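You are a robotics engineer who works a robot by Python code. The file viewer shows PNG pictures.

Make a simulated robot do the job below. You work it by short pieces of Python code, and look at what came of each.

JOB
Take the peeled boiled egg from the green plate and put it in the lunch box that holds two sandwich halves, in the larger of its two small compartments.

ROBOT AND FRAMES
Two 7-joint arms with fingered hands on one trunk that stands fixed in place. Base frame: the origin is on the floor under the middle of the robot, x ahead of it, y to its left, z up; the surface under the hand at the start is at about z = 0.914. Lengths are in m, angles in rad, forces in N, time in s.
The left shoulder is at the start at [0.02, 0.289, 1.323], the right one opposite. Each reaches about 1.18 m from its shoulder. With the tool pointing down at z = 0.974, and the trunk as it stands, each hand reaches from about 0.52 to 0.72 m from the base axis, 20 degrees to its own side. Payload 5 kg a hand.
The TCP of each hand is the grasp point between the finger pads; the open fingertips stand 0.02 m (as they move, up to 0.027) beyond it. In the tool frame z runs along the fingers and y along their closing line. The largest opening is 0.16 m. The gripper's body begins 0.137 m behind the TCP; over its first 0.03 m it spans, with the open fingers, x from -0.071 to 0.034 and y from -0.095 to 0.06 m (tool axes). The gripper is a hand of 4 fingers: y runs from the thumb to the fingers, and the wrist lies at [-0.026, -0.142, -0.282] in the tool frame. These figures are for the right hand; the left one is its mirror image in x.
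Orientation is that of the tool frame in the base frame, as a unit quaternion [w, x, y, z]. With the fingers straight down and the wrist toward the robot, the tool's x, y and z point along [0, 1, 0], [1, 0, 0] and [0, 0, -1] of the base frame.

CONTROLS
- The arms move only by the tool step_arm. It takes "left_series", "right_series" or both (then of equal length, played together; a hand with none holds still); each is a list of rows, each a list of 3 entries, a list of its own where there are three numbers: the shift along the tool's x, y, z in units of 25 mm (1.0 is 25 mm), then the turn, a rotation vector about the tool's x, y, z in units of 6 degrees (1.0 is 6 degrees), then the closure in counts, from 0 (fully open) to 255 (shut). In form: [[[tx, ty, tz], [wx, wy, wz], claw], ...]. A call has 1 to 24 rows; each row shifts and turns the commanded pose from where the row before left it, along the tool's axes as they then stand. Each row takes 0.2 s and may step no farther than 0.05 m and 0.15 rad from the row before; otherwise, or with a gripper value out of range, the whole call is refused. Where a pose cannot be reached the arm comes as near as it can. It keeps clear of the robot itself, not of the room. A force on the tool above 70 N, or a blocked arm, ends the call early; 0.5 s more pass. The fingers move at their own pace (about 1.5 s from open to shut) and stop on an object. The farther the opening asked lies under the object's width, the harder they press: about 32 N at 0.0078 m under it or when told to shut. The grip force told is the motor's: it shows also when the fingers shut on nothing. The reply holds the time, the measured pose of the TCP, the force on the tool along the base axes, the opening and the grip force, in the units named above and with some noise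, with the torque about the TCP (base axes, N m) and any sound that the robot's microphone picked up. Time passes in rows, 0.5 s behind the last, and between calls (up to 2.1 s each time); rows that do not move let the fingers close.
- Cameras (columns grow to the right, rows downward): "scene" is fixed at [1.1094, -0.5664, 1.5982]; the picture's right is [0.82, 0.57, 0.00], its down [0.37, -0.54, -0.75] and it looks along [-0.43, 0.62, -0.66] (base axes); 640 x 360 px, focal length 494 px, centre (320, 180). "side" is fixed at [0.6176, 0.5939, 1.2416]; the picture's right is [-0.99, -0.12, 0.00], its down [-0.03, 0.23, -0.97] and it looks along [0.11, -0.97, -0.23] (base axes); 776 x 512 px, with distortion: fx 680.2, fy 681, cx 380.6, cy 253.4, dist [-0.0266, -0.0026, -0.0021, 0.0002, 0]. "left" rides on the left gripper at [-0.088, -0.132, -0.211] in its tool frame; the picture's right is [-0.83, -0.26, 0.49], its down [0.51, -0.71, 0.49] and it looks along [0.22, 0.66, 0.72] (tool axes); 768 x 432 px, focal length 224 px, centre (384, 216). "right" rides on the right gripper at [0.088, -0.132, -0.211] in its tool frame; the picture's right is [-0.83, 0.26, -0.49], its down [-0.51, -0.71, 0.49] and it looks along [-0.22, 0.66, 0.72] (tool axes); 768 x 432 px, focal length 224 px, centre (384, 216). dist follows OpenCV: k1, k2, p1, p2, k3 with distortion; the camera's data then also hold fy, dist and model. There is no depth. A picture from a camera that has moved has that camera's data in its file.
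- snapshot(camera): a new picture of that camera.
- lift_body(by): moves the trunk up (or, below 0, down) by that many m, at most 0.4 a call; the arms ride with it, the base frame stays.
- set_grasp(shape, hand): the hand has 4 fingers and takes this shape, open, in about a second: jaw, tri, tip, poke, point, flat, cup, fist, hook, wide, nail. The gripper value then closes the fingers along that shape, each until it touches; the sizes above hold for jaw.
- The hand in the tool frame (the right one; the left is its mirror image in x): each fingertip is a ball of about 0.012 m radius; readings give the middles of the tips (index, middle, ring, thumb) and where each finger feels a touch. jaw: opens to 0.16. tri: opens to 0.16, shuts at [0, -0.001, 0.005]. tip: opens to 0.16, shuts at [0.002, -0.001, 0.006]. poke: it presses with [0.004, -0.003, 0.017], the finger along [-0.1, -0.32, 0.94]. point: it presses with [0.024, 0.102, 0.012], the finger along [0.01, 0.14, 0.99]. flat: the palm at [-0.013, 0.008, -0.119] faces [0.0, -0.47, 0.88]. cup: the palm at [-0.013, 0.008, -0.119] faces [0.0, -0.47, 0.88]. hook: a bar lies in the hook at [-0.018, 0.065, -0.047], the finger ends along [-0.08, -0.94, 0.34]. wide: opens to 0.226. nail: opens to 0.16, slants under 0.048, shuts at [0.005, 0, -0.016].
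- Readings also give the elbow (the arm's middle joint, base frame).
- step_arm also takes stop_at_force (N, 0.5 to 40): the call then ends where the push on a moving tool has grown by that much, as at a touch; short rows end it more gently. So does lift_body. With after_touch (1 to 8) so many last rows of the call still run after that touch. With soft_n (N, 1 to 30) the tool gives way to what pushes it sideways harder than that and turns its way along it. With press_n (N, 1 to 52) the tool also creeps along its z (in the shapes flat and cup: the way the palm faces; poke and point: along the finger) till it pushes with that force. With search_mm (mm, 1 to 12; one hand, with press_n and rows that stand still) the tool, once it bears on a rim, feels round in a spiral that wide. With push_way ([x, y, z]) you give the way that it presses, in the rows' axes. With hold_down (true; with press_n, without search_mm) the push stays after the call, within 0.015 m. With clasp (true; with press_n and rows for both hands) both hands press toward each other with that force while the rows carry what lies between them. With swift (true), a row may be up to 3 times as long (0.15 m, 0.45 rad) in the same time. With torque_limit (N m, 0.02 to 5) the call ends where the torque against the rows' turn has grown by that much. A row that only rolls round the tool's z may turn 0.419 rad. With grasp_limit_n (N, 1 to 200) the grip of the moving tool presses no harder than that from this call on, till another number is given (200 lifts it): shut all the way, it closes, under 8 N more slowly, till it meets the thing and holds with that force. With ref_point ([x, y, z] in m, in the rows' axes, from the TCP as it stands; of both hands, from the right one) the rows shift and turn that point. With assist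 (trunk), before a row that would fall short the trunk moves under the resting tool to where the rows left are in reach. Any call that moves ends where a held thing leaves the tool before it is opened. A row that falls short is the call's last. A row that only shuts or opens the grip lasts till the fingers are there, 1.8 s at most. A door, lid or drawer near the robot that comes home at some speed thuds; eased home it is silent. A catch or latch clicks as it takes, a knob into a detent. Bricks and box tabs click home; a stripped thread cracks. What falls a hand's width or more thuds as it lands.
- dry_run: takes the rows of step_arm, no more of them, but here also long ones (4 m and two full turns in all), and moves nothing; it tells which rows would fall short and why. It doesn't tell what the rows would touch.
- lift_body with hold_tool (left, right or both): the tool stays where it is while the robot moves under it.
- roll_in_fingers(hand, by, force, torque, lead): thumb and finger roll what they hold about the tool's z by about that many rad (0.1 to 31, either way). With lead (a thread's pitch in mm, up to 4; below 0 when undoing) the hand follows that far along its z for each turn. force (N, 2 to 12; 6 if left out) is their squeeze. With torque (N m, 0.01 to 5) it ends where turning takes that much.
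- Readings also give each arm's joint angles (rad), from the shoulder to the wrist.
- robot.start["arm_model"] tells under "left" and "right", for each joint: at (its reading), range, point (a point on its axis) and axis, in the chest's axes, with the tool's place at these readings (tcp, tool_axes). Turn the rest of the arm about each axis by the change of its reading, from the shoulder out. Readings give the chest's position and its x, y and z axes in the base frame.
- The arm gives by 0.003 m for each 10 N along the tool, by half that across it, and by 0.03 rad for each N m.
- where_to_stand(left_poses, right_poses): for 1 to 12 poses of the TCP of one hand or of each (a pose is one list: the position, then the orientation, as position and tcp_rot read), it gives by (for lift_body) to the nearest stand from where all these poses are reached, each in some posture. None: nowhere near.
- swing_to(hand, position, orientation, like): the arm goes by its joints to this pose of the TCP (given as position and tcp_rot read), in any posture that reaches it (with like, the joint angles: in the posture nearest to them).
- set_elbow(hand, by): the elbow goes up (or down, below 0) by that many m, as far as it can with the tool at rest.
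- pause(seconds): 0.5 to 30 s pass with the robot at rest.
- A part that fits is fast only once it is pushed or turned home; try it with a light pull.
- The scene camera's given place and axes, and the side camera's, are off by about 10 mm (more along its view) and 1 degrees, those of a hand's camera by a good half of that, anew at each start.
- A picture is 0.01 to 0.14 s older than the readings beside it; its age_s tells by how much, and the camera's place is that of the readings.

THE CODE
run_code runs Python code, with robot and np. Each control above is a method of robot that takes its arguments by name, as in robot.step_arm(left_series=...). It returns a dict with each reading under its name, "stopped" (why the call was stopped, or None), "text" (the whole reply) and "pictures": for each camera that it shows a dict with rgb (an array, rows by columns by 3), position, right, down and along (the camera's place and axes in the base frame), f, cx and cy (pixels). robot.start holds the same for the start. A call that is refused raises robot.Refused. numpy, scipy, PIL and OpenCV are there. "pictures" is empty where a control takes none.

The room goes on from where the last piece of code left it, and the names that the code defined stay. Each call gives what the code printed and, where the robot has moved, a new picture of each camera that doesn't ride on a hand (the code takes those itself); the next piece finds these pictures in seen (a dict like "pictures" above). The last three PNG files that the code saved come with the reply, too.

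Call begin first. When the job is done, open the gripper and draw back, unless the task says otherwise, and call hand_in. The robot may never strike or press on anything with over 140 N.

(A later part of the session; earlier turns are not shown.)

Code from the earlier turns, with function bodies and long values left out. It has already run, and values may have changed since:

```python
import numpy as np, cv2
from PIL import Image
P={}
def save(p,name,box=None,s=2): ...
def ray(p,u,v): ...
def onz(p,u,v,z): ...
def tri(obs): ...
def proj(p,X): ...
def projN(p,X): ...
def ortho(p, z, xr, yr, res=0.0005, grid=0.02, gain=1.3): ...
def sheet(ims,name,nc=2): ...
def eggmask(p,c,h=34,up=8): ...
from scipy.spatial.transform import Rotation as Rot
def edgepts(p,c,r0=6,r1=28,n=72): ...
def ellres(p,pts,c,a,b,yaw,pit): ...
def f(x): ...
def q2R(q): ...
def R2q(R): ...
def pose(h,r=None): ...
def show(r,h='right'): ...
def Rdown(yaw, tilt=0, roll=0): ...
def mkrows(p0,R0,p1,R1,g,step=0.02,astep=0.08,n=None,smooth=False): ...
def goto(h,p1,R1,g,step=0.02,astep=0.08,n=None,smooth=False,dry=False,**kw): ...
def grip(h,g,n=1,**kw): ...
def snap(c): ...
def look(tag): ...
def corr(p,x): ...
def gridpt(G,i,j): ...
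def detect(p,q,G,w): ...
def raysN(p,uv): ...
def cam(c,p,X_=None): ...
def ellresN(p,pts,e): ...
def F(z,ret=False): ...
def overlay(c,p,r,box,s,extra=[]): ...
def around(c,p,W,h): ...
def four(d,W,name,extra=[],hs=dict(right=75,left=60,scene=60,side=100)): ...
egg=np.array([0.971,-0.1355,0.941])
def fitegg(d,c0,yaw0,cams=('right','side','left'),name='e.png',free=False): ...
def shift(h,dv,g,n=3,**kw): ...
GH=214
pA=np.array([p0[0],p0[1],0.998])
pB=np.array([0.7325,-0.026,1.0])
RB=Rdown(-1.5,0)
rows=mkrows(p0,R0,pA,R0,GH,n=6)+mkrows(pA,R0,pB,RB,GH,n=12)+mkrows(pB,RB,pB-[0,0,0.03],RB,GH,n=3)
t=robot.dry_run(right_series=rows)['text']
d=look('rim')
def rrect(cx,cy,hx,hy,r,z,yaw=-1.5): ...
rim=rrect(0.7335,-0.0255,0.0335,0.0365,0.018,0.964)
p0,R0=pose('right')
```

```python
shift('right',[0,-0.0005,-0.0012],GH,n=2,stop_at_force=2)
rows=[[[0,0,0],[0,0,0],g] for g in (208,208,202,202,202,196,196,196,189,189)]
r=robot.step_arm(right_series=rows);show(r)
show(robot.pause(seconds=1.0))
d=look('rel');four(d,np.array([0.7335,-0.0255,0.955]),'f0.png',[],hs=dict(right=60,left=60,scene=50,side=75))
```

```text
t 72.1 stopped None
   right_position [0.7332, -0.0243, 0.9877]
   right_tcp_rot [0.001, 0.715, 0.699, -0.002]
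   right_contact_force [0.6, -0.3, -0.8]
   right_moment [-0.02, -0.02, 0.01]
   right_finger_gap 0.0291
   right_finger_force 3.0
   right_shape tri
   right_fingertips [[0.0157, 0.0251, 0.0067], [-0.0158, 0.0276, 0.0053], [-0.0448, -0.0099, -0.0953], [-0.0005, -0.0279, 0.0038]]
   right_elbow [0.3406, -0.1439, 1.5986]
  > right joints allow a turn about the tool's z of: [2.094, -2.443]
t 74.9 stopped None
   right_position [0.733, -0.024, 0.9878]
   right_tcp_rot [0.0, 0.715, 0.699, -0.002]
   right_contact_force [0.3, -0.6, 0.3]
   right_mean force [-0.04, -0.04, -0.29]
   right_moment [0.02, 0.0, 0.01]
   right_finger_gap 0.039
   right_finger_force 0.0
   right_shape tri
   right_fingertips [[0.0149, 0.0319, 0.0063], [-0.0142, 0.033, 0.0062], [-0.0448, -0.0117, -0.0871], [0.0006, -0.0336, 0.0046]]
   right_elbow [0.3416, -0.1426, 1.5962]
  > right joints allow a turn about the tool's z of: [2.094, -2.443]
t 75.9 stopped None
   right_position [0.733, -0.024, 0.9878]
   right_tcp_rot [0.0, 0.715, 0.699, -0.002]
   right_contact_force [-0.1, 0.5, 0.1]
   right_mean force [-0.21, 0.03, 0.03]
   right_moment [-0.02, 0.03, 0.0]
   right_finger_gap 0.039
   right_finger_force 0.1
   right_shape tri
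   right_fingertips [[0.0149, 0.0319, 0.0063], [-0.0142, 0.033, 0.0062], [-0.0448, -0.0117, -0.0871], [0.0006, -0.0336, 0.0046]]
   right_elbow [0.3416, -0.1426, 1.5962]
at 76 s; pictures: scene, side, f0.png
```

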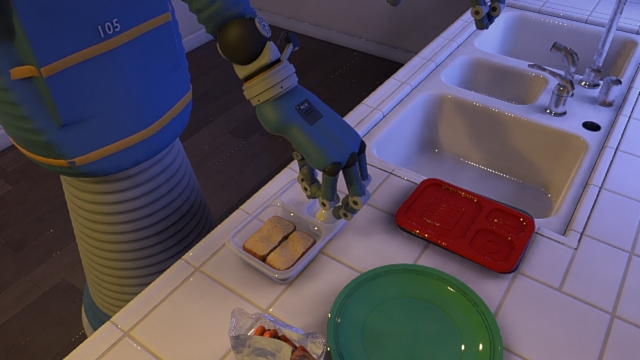

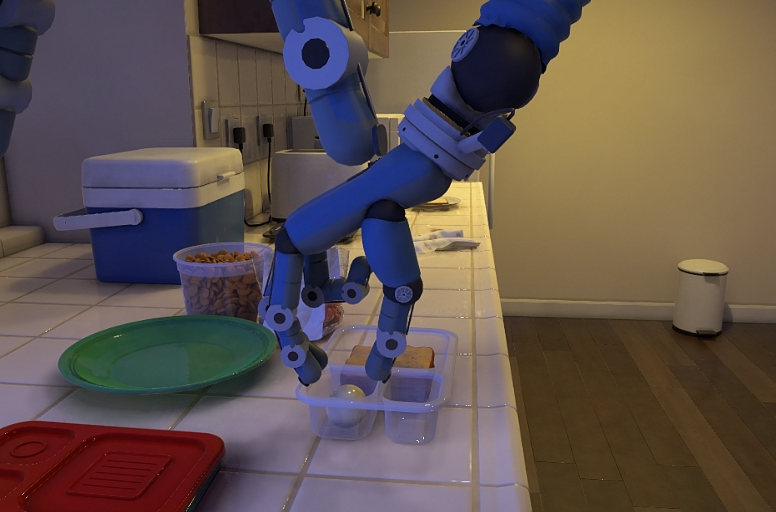

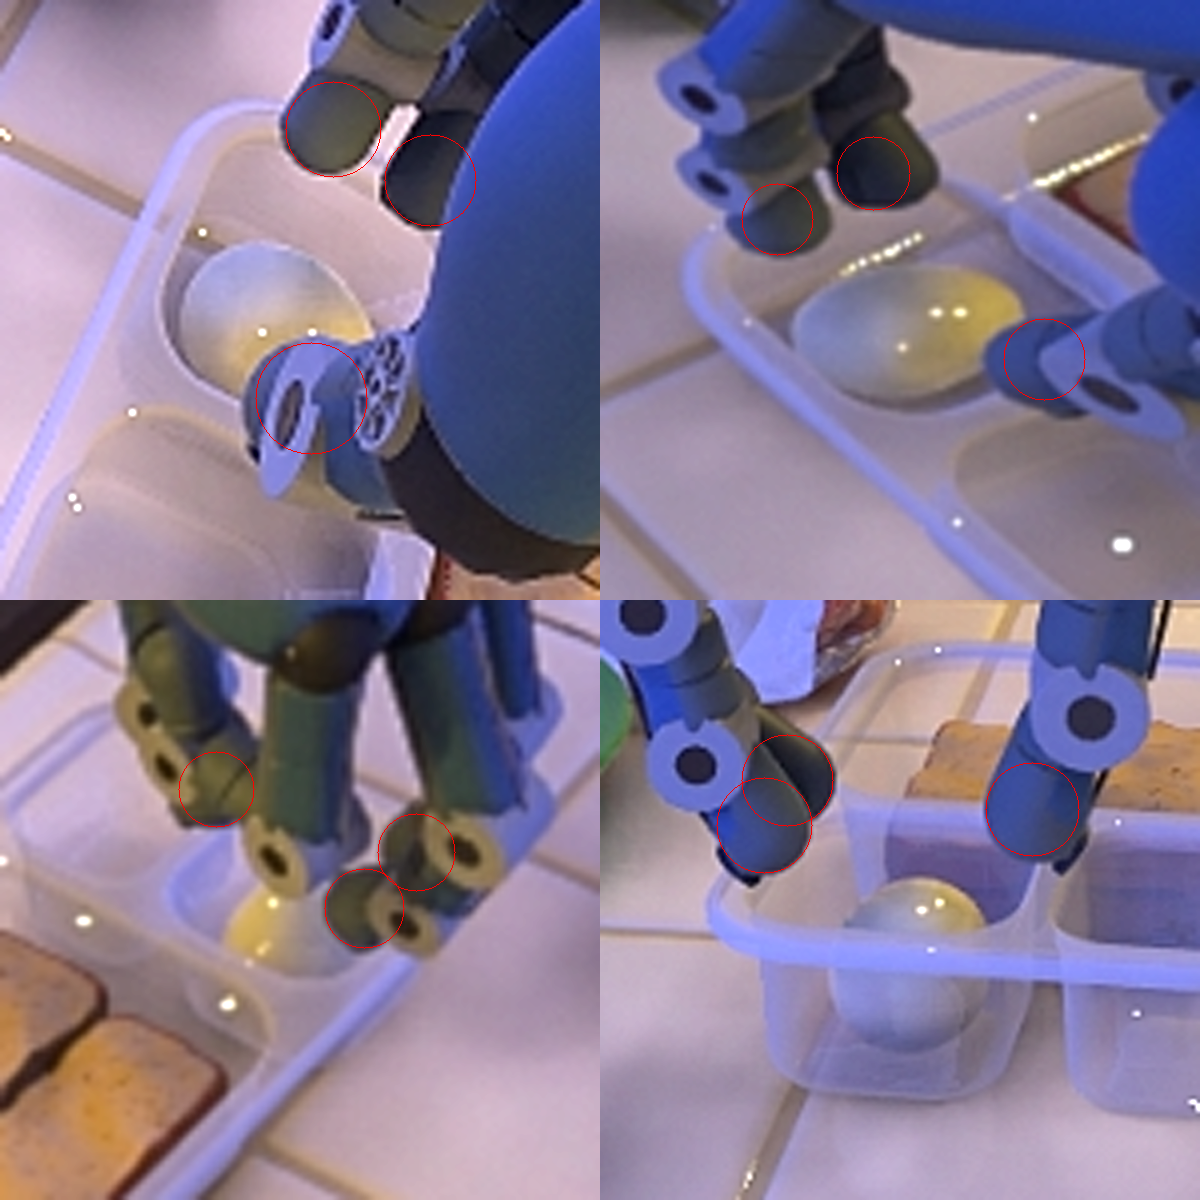

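```python
shift('right',[0,0,0.11],189,n=8,smooth=True)
d0=look('up')
goto('right',[0.72,-0.33,1.17],None,0,n=16,smooth=True)
show(robot.pause(seconds=2))
d=look('end')
ims=[]
for c,box in [('scene',(200,150,520,360)),('side',(40,220,520,535))]:
    row=[]
    for p in (P[c],d[c]):
        row.append(np.asarray(Image.fromarray(np.asarray(p['rgb']).astype(np.uint8)).crop(box).resize((800,525),Image.LANCZOS)))
    ims+=row
sheet(ims,'cmp.png')
save(d0['right'],'a.png',(230,190,450,410),4)
save(d['left'],'b.png',(560,150,768,330),4)
```

```text
t 77.9 stopped None
   right_position [0.733, -0.0264, 1.096]
   right_tcp_rot [0.0, 0.715, 0.699, -0.001]
   right_contact_force [0.7, -0.4, 0.3]
   right_moment [0.02, 0.03, -0.01]
   right_finger_gap 0.039
   right_finger_force 0.0
   right_shape tri
   right_fingertips [[0.0154, 0.0328, 0.0079], [-0.0142, 0.033, 0.0062], [-0.0448, -0.0117, -0.0871], [0.0006, -0.0336, 0.0046]]
   right_elbow [0.3237, -0.2427, 1.6477]
  > right joints allow a turn about the tool's z of: [1.92, -2.443]
t 82.4 stopped None
   right_position [0.7186, -0.3298, 1.1692]
   right_tcp_rot [-0.001, 0.715, 0.699, -0.001]
   right_contact_force [0.2, 0.0, 0.6]
   right_moment [0.0, -0.02, -0.03]
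   right_finger_gap 0.1525
   right_finger_force 0.1
   right_shape tri
   right_fingertips [[0.0153, 0.0921, 0.0052], [-0.0148, 0.0922, 0.006], [-0.0448, -0.0117, -0.0871], [0.0001, -0.0947, 0.0035]]
   right_elbow [0.2352, -0.4903, 1.6617]
  > right joints allow a turn about the tool's z of: [2.793, -2.443]
t 84.5 stopped None
   right_position [0.7181, -0.3299, 1.1695]
   right_tcp_rot [0.0, 0.715, 0.699, -0.001]
   right_contact_force [-0.3, 0.3, 0.6]
   right_mean force [-0.2, 0.01, -0.09]
   right_moment [0.02, 0.03, 0.02]
   right_finger_gap 0.1525
   right_finger_force 0.0
   right_shape tri
   right_fingertips [[0.0153, 0.0921, 0.0052], [-0.0148, 0.0922, 0.006], [-0.0448, -0.0117, -0.0871], [0.0001, -0.0947, 0.0035]]
   right_elbow [0.2312, -0.4867, 1.6615]
at 85 s; pictures: scene, side, cmp.png, a.png, b.png
```

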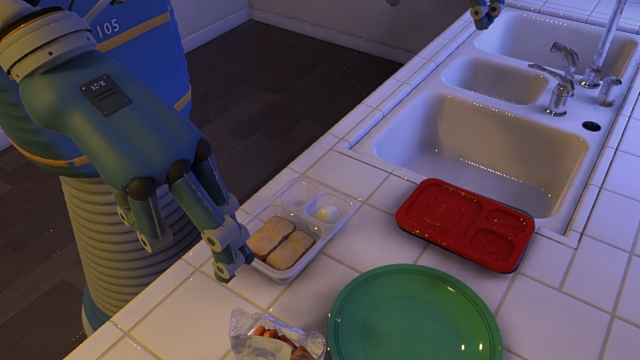

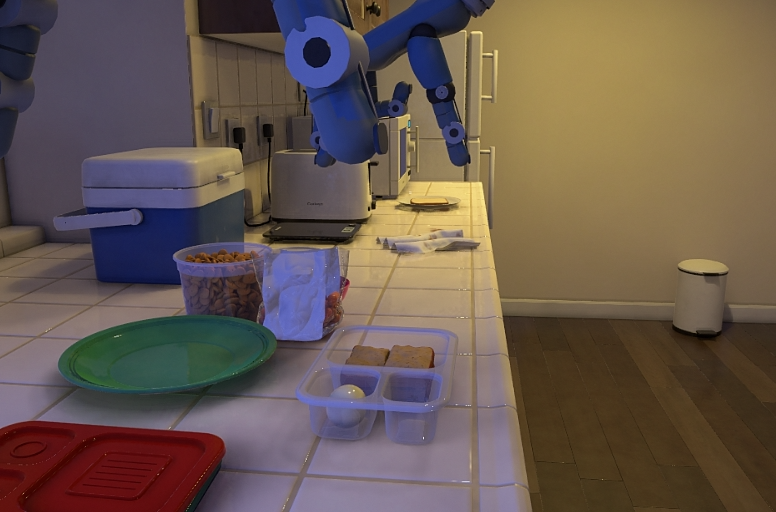

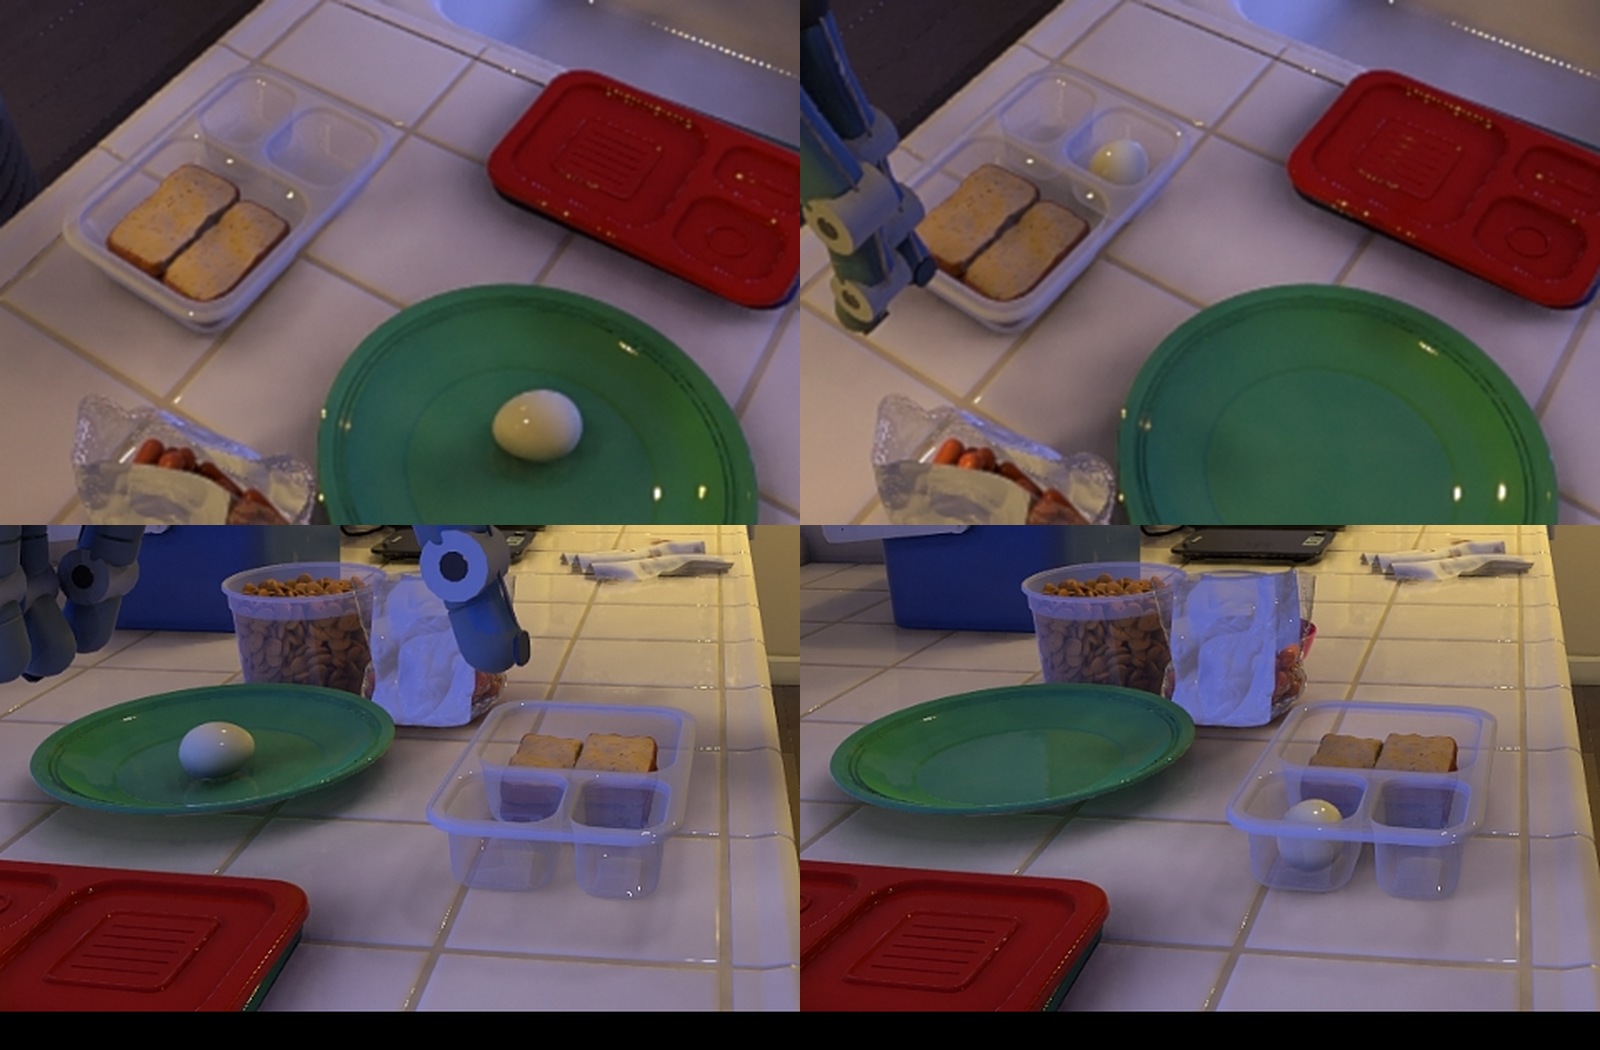

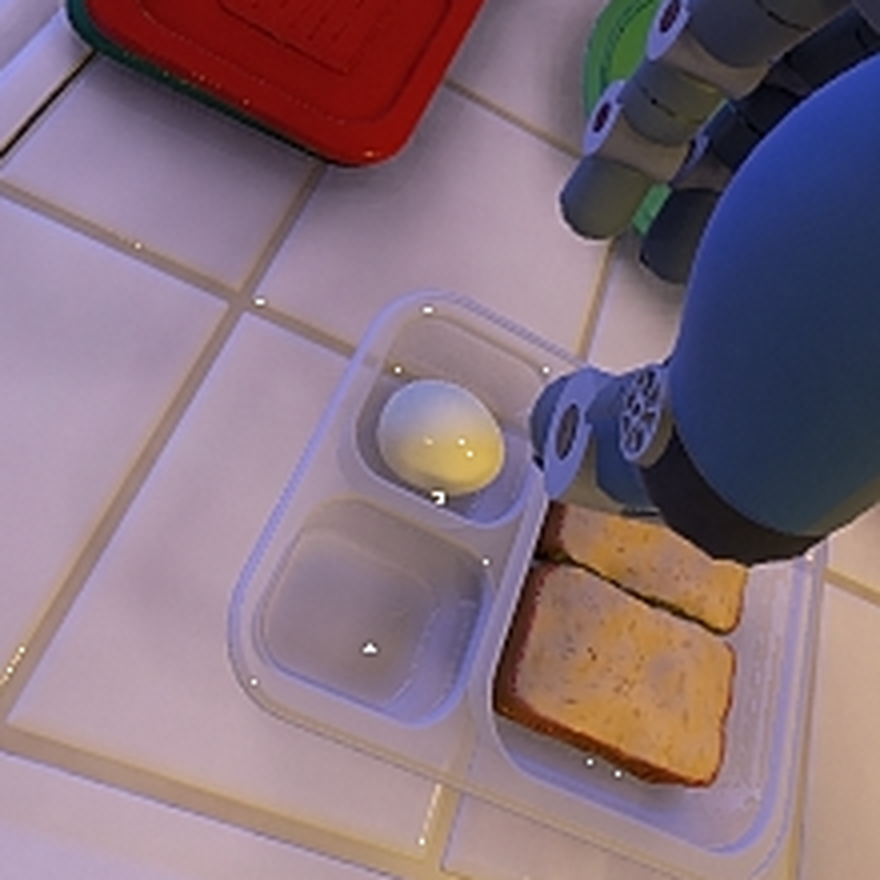

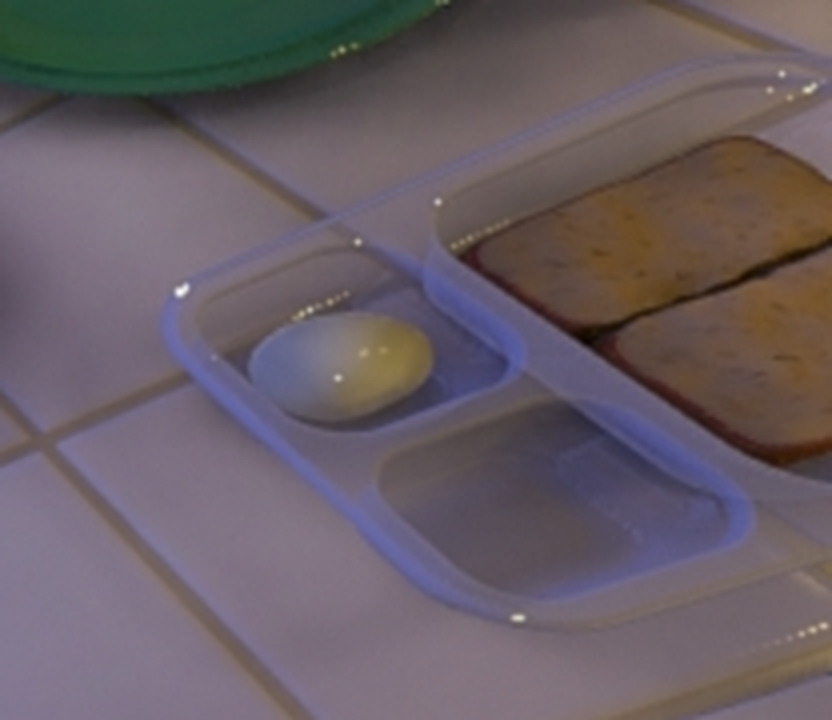

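Request:
hand_in()

```text
Handed in.
```

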